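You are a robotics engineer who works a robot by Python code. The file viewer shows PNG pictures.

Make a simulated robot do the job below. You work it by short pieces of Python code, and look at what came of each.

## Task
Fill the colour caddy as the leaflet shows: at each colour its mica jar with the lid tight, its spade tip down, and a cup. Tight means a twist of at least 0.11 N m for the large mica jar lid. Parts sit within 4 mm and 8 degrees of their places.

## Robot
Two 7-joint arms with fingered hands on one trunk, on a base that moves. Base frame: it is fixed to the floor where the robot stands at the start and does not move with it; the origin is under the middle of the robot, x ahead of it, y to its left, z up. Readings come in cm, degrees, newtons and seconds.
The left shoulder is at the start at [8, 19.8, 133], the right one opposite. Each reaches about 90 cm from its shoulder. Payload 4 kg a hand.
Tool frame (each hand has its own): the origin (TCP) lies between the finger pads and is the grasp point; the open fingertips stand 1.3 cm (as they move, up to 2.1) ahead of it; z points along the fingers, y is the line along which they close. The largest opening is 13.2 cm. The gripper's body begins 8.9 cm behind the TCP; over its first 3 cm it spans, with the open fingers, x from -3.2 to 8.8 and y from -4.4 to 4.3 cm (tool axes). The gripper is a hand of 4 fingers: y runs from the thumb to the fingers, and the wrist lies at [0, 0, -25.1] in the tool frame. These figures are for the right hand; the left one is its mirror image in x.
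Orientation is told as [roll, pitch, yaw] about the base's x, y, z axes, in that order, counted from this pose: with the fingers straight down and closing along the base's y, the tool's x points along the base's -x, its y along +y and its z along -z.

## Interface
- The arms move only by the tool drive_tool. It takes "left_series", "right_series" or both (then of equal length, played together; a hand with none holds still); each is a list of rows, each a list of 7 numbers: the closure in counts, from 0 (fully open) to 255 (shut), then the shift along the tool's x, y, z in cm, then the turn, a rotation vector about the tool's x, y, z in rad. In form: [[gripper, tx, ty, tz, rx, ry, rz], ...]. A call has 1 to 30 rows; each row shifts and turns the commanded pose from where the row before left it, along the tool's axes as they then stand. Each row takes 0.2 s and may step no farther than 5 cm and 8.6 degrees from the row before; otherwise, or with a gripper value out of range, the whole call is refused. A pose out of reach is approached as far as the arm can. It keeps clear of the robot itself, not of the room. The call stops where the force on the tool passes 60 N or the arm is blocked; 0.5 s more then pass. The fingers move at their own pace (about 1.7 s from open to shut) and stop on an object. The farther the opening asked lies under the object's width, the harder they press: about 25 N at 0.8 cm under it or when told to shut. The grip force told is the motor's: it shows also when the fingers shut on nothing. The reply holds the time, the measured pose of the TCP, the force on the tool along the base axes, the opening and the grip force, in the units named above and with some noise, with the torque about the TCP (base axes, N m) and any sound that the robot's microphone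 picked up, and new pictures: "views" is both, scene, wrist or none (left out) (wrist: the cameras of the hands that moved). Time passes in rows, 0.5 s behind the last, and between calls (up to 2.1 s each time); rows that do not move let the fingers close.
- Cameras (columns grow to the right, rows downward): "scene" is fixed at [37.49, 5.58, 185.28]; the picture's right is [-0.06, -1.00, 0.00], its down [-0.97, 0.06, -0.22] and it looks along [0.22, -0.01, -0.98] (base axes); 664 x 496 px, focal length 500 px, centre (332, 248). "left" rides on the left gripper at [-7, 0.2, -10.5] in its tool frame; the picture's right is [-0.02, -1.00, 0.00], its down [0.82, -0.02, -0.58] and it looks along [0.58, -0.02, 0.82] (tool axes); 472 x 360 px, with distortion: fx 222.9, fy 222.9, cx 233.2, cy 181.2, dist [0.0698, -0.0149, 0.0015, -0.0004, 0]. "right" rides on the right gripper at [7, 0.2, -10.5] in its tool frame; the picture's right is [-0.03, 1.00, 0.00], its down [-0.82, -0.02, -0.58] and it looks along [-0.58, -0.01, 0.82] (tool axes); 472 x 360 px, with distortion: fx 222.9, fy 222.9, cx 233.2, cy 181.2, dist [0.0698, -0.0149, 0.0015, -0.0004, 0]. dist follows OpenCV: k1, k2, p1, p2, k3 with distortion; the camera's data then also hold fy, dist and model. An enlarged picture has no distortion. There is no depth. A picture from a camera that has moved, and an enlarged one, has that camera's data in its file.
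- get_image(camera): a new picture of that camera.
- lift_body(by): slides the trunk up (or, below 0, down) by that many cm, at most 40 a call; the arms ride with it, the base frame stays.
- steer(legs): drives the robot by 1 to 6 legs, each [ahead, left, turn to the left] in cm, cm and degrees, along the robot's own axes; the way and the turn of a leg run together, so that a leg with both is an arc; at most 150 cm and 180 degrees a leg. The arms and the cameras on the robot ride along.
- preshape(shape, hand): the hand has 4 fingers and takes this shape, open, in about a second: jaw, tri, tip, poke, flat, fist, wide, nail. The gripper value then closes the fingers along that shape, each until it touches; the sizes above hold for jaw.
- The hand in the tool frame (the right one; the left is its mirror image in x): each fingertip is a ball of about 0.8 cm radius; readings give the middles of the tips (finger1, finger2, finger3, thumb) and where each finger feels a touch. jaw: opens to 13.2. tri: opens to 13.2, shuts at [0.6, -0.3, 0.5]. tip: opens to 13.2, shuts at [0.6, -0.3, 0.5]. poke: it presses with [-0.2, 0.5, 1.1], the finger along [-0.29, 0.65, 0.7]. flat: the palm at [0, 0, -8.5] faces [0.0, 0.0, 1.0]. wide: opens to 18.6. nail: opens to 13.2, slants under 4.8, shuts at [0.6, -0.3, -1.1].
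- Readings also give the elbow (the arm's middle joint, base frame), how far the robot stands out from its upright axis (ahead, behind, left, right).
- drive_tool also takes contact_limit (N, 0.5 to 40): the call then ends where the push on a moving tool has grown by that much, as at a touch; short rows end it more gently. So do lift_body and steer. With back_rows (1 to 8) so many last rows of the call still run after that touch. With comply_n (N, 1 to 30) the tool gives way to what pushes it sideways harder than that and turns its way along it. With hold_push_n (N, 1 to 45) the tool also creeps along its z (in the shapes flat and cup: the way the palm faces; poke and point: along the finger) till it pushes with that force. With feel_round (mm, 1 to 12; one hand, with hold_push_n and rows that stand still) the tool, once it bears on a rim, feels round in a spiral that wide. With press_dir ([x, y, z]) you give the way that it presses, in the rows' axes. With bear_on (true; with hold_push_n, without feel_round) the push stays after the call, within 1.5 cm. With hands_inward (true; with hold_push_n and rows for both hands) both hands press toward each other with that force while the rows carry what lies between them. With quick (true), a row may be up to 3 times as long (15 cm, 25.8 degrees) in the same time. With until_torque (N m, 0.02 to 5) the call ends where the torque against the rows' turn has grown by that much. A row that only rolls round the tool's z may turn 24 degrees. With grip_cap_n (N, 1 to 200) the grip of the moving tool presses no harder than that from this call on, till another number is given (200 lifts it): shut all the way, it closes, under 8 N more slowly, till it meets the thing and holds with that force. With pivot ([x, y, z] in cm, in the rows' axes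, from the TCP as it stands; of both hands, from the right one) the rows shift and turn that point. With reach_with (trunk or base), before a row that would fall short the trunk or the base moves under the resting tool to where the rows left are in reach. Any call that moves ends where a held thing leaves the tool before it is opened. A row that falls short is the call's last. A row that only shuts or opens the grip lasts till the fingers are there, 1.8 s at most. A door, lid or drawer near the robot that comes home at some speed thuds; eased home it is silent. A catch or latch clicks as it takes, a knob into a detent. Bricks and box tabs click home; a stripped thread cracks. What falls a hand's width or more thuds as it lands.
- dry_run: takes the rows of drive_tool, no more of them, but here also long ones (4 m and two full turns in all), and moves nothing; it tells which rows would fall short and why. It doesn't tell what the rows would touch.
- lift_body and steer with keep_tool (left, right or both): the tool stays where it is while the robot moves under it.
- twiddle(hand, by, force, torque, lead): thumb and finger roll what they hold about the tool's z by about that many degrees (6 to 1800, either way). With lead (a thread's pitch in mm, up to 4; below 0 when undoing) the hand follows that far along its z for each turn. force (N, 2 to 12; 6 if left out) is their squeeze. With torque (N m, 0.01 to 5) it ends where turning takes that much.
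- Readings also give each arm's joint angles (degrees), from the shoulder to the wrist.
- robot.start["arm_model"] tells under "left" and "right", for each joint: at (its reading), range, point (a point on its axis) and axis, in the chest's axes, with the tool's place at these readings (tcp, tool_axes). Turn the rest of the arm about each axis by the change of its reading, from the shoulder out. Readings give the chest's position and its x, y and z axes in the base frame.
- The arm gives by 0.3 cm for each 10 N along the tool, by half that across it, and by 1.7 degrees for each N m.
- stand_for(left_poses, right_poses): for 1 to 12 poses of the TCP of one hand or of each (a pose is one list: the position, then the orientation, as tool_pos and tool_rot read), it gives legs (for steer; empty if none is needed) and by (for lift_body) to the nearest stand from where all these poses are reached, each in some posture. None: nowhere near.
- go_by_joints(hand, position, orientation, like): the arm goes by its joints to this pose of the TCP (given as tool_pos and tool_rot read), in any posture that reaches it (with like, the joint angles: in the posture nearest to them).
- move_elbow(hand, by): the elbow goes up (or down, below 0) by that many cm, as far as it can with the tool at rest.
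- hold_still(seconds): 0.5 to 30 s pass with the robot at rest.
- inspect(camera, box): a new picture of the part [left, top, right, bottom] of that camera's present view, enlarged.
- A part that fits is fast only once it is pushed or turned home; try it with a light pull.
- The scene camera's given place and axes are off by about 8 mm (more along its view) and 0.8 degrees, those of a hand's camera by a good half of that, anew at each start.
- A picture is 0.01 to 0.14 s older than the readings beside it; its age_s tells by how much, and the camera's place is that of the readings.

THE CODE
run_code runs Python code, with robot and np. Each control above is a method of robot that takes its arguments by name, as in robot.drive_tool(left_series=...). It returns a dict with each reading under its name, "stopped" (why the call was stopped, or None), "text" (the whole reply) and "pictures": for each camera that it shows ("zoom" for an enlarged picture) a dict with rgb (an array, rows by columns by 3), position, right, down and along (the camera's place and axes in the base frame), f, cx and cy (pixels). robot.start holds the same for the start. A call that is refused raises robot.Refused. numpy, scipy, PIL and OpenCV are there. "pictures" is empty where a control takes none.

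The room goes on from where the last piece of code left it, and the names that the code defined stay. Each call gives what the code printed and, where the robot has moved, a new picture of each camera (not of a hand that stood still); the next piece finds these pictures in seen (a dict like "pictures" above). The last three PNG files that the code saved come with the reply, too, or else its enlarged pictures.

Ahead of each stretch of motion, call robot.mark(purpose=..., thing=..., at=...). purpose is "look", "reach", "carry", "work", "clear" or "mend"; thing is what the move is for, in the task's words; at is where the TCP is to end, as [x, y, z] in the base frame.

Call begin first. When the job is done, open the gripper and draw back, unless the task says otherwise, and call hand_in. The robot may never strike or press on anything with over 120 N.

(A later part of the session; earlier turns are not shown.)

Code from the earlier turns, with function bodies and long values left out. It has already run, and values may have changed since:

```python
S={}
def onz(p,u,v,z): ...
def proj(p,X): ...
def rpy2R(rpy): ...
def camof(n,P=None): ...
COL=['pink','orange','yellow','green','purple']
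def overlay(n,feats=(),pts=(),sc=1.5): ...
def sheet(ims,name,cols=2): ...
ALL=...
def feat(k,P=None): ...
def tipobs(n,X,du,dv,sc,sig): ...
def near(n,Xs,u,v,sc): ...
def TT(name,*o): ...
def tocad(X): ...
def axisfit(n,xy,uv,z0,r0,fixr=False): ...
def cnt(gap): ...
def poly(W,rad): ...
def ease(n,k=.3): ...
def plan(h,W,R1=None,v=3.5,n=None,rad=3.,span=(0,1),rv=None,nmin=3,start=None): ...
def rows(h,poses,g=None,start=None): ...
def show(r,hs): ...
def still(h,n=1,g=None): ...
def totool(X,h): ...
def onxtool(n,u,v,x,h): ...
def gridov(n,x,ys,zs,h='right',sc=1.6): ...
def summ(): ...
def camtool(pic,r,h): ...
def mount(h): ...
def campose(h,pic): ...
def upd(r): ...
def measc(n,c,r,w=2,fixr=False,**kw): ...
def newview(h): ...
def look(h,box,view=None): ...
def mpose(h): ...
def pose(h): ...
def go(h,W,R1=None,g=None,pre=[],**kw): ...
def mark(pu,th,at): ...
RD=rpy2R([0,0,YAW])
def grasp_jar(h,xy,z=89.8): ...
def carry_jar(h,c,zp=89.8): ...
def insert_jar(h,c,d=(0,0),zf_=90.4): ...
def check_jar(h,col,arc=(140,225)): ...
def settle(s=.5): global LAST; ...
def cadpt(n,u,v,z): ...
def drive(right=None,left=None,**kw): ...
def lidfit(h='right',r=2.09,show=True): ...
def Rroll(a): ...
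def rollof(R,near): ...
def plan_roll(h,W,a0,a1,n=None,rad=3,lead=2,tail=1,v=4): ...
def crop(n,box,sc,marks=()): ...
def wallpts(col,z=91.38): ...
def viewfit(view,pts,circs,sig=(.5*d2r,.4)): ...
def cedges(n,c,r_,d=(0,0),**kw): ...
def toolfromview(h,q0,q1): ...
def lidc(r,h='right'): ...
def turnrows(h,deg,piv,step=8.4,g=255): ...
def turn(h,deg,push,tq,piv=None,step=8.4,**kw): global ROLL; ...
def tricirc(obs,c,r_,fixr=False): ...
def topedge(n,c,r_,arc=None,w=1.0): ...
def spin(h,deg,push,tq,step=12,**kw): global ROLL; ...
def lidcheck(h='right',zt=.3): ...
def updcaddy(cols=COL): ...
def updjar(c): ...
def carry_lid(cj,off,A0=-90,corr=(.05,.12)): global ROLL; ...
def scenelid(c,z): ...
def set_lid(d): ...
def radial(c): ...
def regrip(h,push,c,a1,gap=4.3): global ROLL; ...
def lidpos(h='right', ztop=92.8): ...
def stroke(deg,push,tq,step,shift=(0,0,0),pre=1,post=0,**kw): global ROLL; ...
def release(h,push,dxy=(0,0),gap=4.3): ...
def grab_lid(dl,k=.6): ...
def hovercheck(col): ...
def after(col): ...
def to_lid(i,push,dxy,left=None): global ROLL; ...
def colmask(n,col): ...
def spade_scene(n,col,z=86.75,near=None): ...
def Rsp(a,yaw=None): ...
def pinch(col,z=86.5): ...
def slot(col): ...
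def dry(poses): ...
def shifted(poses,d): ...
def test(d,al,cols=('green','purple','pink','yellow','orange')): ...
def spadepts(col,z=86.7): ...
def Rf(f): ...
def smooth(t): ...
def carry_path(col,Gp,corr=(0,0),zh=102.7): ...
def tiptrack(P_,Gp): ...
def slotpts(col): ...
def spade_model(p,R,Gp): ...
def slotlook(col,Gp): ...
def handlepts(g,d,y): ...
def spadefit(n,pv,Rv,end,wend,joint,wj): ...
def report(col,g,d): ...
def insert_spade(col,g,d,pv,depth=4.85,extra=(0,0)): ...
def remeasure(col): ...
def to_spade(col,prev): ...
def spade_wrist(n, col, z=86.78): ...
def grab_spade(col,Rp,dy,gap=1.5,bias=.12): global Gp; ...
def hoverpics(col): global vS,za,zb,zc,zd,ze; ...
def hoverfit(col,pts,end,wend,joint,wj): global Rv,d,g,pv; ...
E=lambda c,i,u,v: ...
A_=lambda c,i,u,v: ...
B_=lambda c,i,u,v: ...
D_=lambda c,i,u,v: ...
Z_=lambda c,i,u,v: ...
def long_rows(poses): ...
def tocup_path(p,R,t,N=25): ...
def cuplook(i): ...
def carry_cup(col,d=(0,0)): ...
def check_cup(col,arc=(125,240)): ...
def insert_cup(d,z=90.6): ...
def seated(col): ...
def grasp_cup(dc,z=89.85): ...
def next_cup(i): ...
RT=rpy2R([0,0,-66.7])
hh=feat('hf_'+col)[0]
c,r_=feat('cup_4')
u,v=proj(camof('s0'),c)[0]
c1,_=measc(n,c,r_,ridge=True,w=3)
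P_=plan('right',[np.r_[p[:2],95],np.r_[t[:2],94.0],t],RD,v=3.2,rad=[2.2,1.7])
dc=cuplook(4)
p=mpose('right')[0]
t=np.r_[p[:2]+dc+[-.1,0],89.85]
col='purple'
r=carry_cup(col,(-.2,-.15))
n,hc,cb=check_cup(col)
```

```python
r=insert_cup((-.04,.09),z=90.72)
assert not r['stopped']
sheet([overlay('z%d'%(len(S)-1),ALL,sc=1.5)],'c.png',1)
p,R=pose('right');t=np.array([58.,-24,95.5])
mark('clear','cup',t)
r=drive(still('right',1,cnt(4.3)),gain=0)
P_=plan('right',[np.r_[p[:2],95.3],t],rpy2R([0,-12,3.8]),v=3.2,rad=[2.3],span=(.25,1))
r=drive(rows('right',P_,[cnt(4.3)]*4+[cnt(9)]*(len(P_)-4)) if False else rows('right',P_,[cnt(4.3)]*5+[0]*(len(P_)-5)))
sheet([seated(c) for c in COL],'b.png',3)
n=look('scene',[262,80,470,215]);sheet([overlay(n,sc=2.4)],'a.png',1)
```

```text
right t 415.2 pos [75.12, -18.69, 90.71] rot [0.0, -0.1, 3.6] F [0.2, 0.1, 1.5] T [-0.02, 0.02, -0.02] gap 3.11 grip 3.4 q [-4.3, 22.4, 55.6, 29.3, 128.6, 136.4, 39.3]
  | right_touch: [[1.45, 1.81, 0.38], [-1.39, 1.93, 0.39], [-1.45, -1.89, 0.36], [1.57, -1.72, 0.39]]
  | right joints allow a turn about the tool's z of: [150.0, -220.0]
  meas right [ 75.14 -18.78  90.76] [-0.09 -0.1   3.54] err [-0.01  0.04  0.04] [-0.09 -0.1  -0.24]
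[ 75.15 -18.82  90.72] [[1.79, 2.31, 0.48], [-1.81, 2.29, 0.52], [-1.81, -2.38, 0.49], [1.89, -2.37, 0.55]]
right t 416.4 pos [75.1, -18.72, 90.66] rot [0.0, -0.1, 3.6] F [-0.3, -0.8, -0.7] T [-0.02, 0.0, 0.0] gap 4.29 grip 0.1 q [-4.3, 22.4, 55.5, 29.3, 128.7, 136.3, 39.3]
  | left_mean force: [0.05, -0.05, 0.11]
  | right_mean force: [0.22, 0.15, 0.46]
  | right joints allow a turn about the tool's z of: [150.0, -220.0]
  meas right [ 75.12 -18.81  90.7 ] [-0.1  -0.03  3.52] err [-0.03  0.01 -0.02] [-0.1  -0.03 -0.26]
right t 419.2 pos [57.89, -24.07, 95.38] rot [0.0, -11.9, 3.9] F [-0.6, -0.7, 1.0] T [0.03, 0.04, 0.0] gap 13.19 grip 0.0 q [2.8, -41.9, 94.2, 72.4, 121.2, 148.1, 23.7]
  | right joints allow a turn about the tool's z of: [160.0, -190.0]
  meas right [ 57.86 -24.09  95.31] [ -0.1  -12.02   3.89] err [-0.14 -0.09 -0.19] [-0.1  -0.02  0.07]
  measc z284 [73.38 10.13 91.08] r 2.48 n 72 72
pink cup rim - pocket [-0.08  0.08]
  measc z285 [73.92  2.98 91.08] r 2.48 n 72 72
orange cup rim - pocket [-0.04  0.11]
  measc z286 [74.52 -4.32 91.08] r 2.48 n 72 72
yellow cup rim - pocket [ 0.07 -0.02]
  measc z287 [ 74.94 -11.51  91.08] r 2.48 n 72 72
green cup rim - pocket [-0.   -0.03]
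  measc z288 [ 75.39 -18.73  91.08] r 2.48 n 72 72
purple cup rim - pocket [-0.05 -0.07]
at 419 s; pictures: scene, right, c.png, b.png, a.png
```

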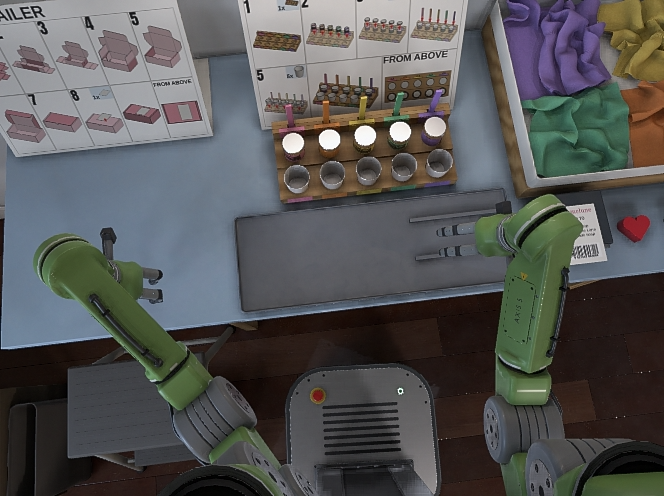

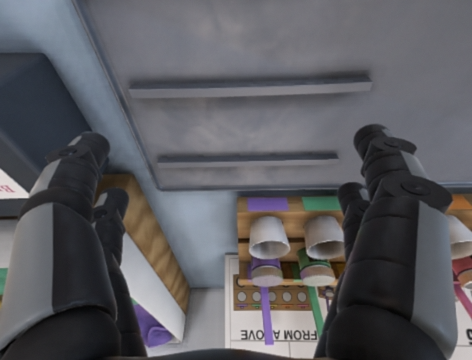

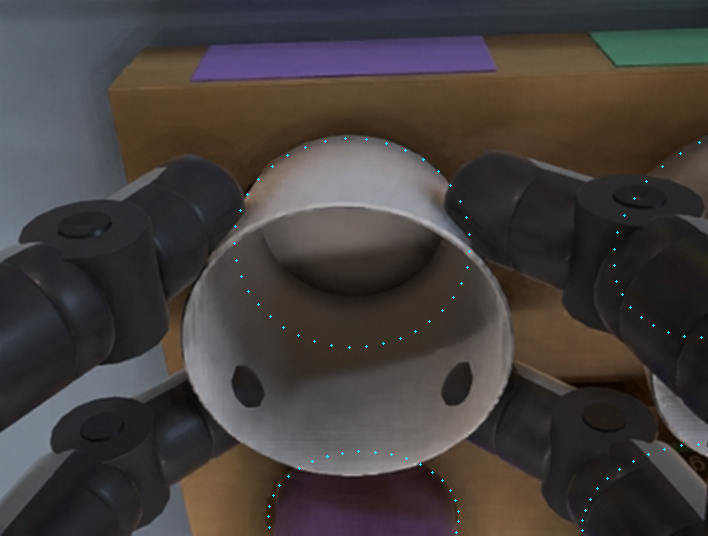

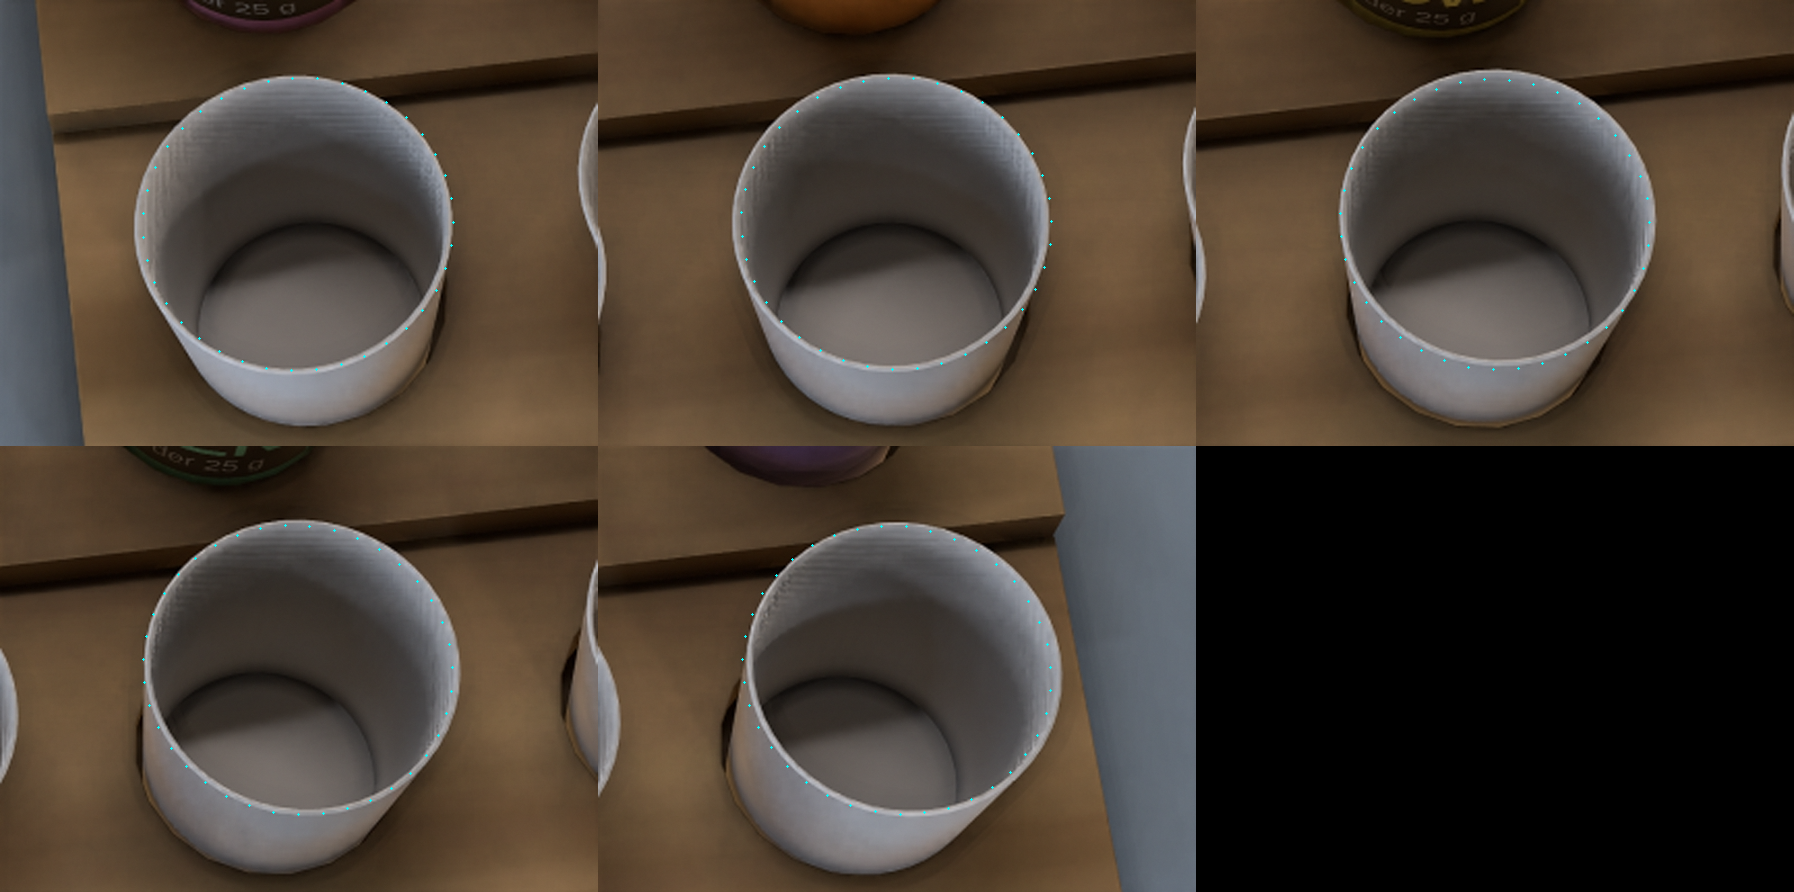

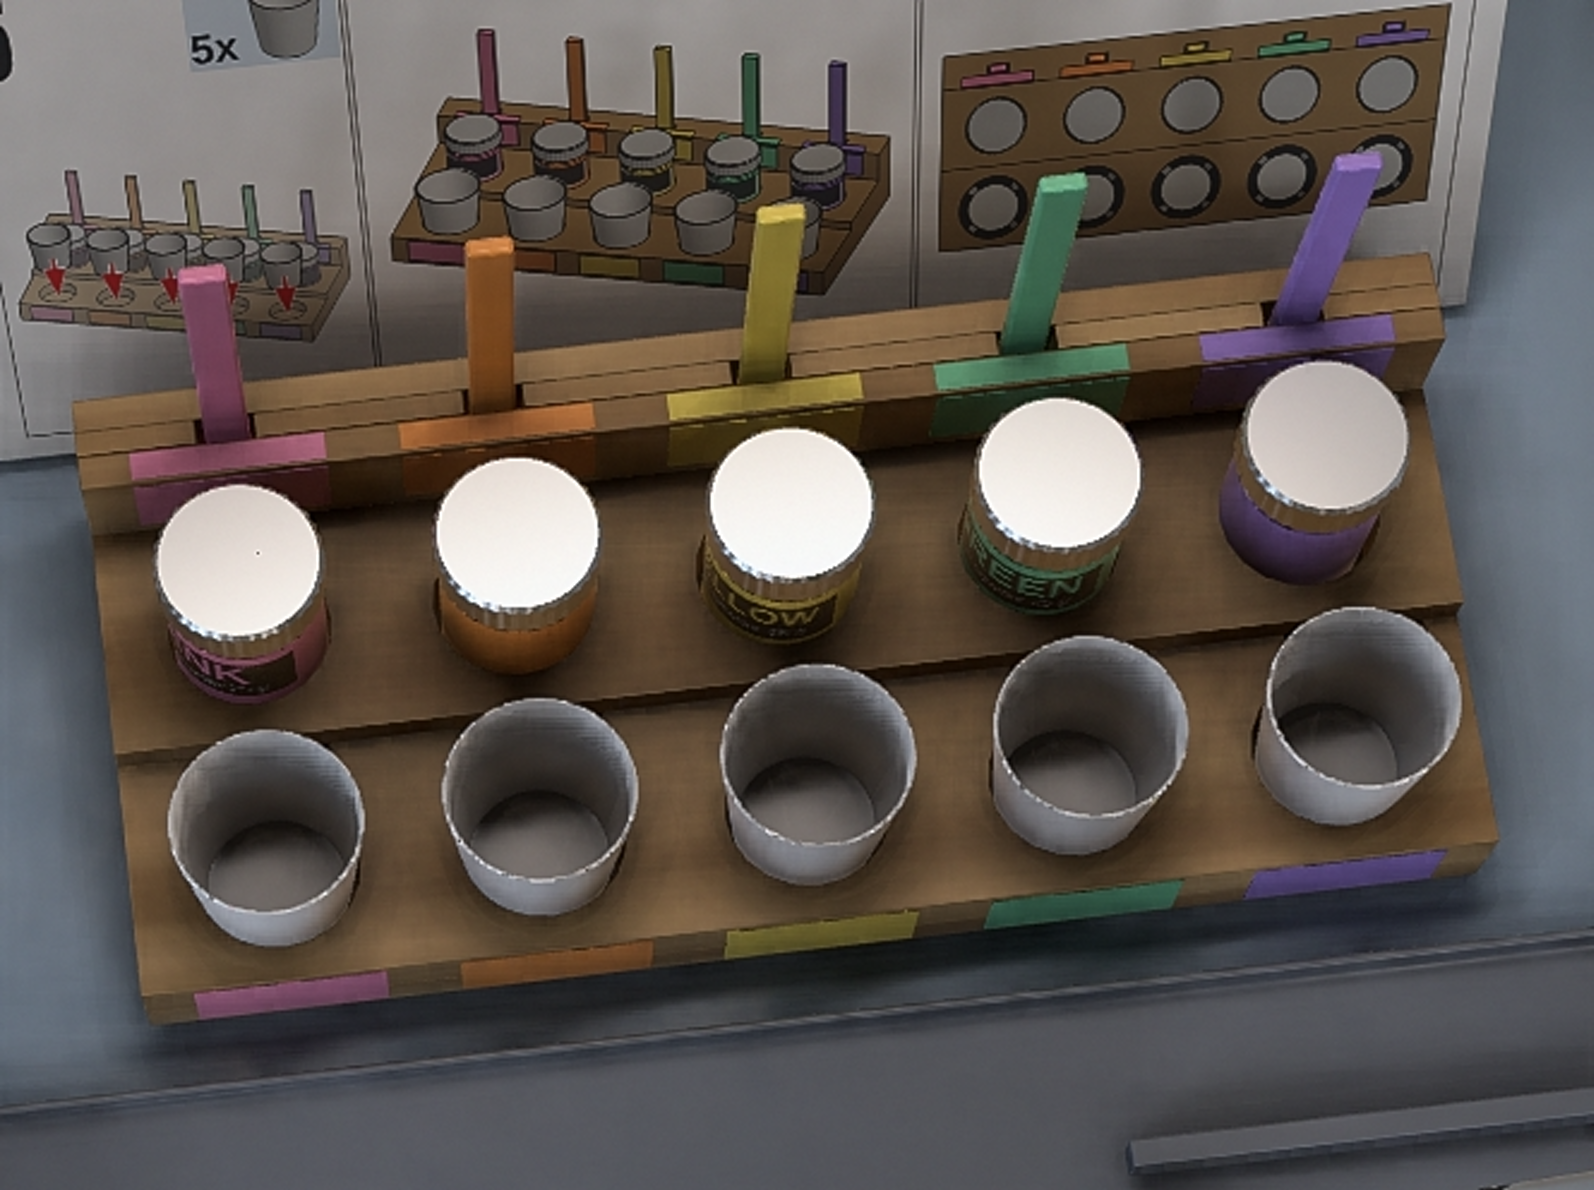

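```python
q=camof(n)
tops={'pink':(204,273),'orange':(489.5,245),'yellow':(780.5,213),'green':(1063.5,182),'purple':(1357.5,160)}
ims=[]
for c in COL:
    X=onz(q,tops[c][0]/2.4,tops[c][1]/2.4,99.1);print(c,'spade top - slot (a,b)',(tocad(X)-tocad(slot(c)))[:2])
    hb=feat('hb_'+c)[0];cc=np.r_[hb[:2],92.6];u,v=proj(camof('s0'),cc)[0];m=look('scene',[u-24,v-18,u+24,v+18])
    c2,r2=measc(m,cc,2.08,pol=-1,w=3);print('   lid - pocket',(c2-cc)[:2])
w=look('right',[225,185,345,355]);sheet([overlay(w,sc=2)],'a.png',1)
```

```text
pink spade top - slot (a,b) [ 0.29 -0.1 ]
  measc z290 [80.13 10.52 92.6 ] r 2.11 n 66 72
   lid - pocket [0.1  0.01]
orange spade top - slot (a,b) [0.2  0.02]
  measc z291 [80.54  3.22 92.6 ] r 2.11 n 66 72
   lid - pocket [ 0.01 -0.1 ]
yellow spade top - slot (a,b) [ 0.21 -0.04]
  measc z292 [81.02 -3.97 92.6 ] r 2.11 n 67 72
   lid - pocket [-0.01 -0.12]
green spade top - slot (a,b) [0.21 0.07]
  measc z293 [ 81.52 -11.05  92.6 ] r 2.11 n 68 72
   lid - pocket [-0.01 -0.02]
purple spade top - slot (a,b) [-0.06 -0.09]
  measc z294 [ 82.23 -18.17  92.6 ] r 2.11 n 66 72
   lid - pocket [0.21 0.04]
at 419 s; pictures: a.png
```

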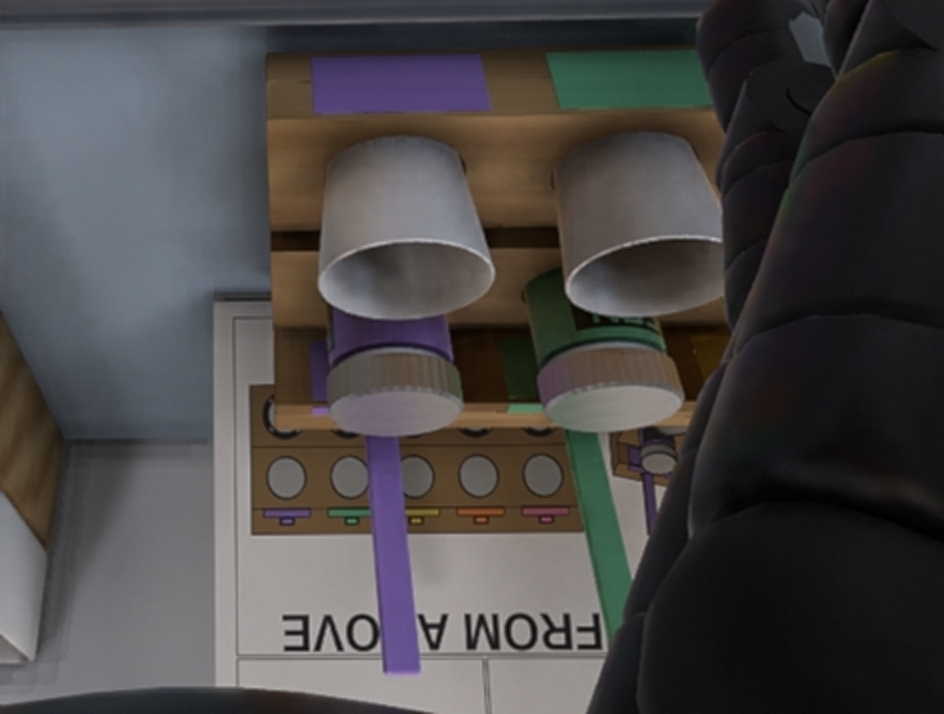

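Request:
hand_in()

```text
Handed in.
```

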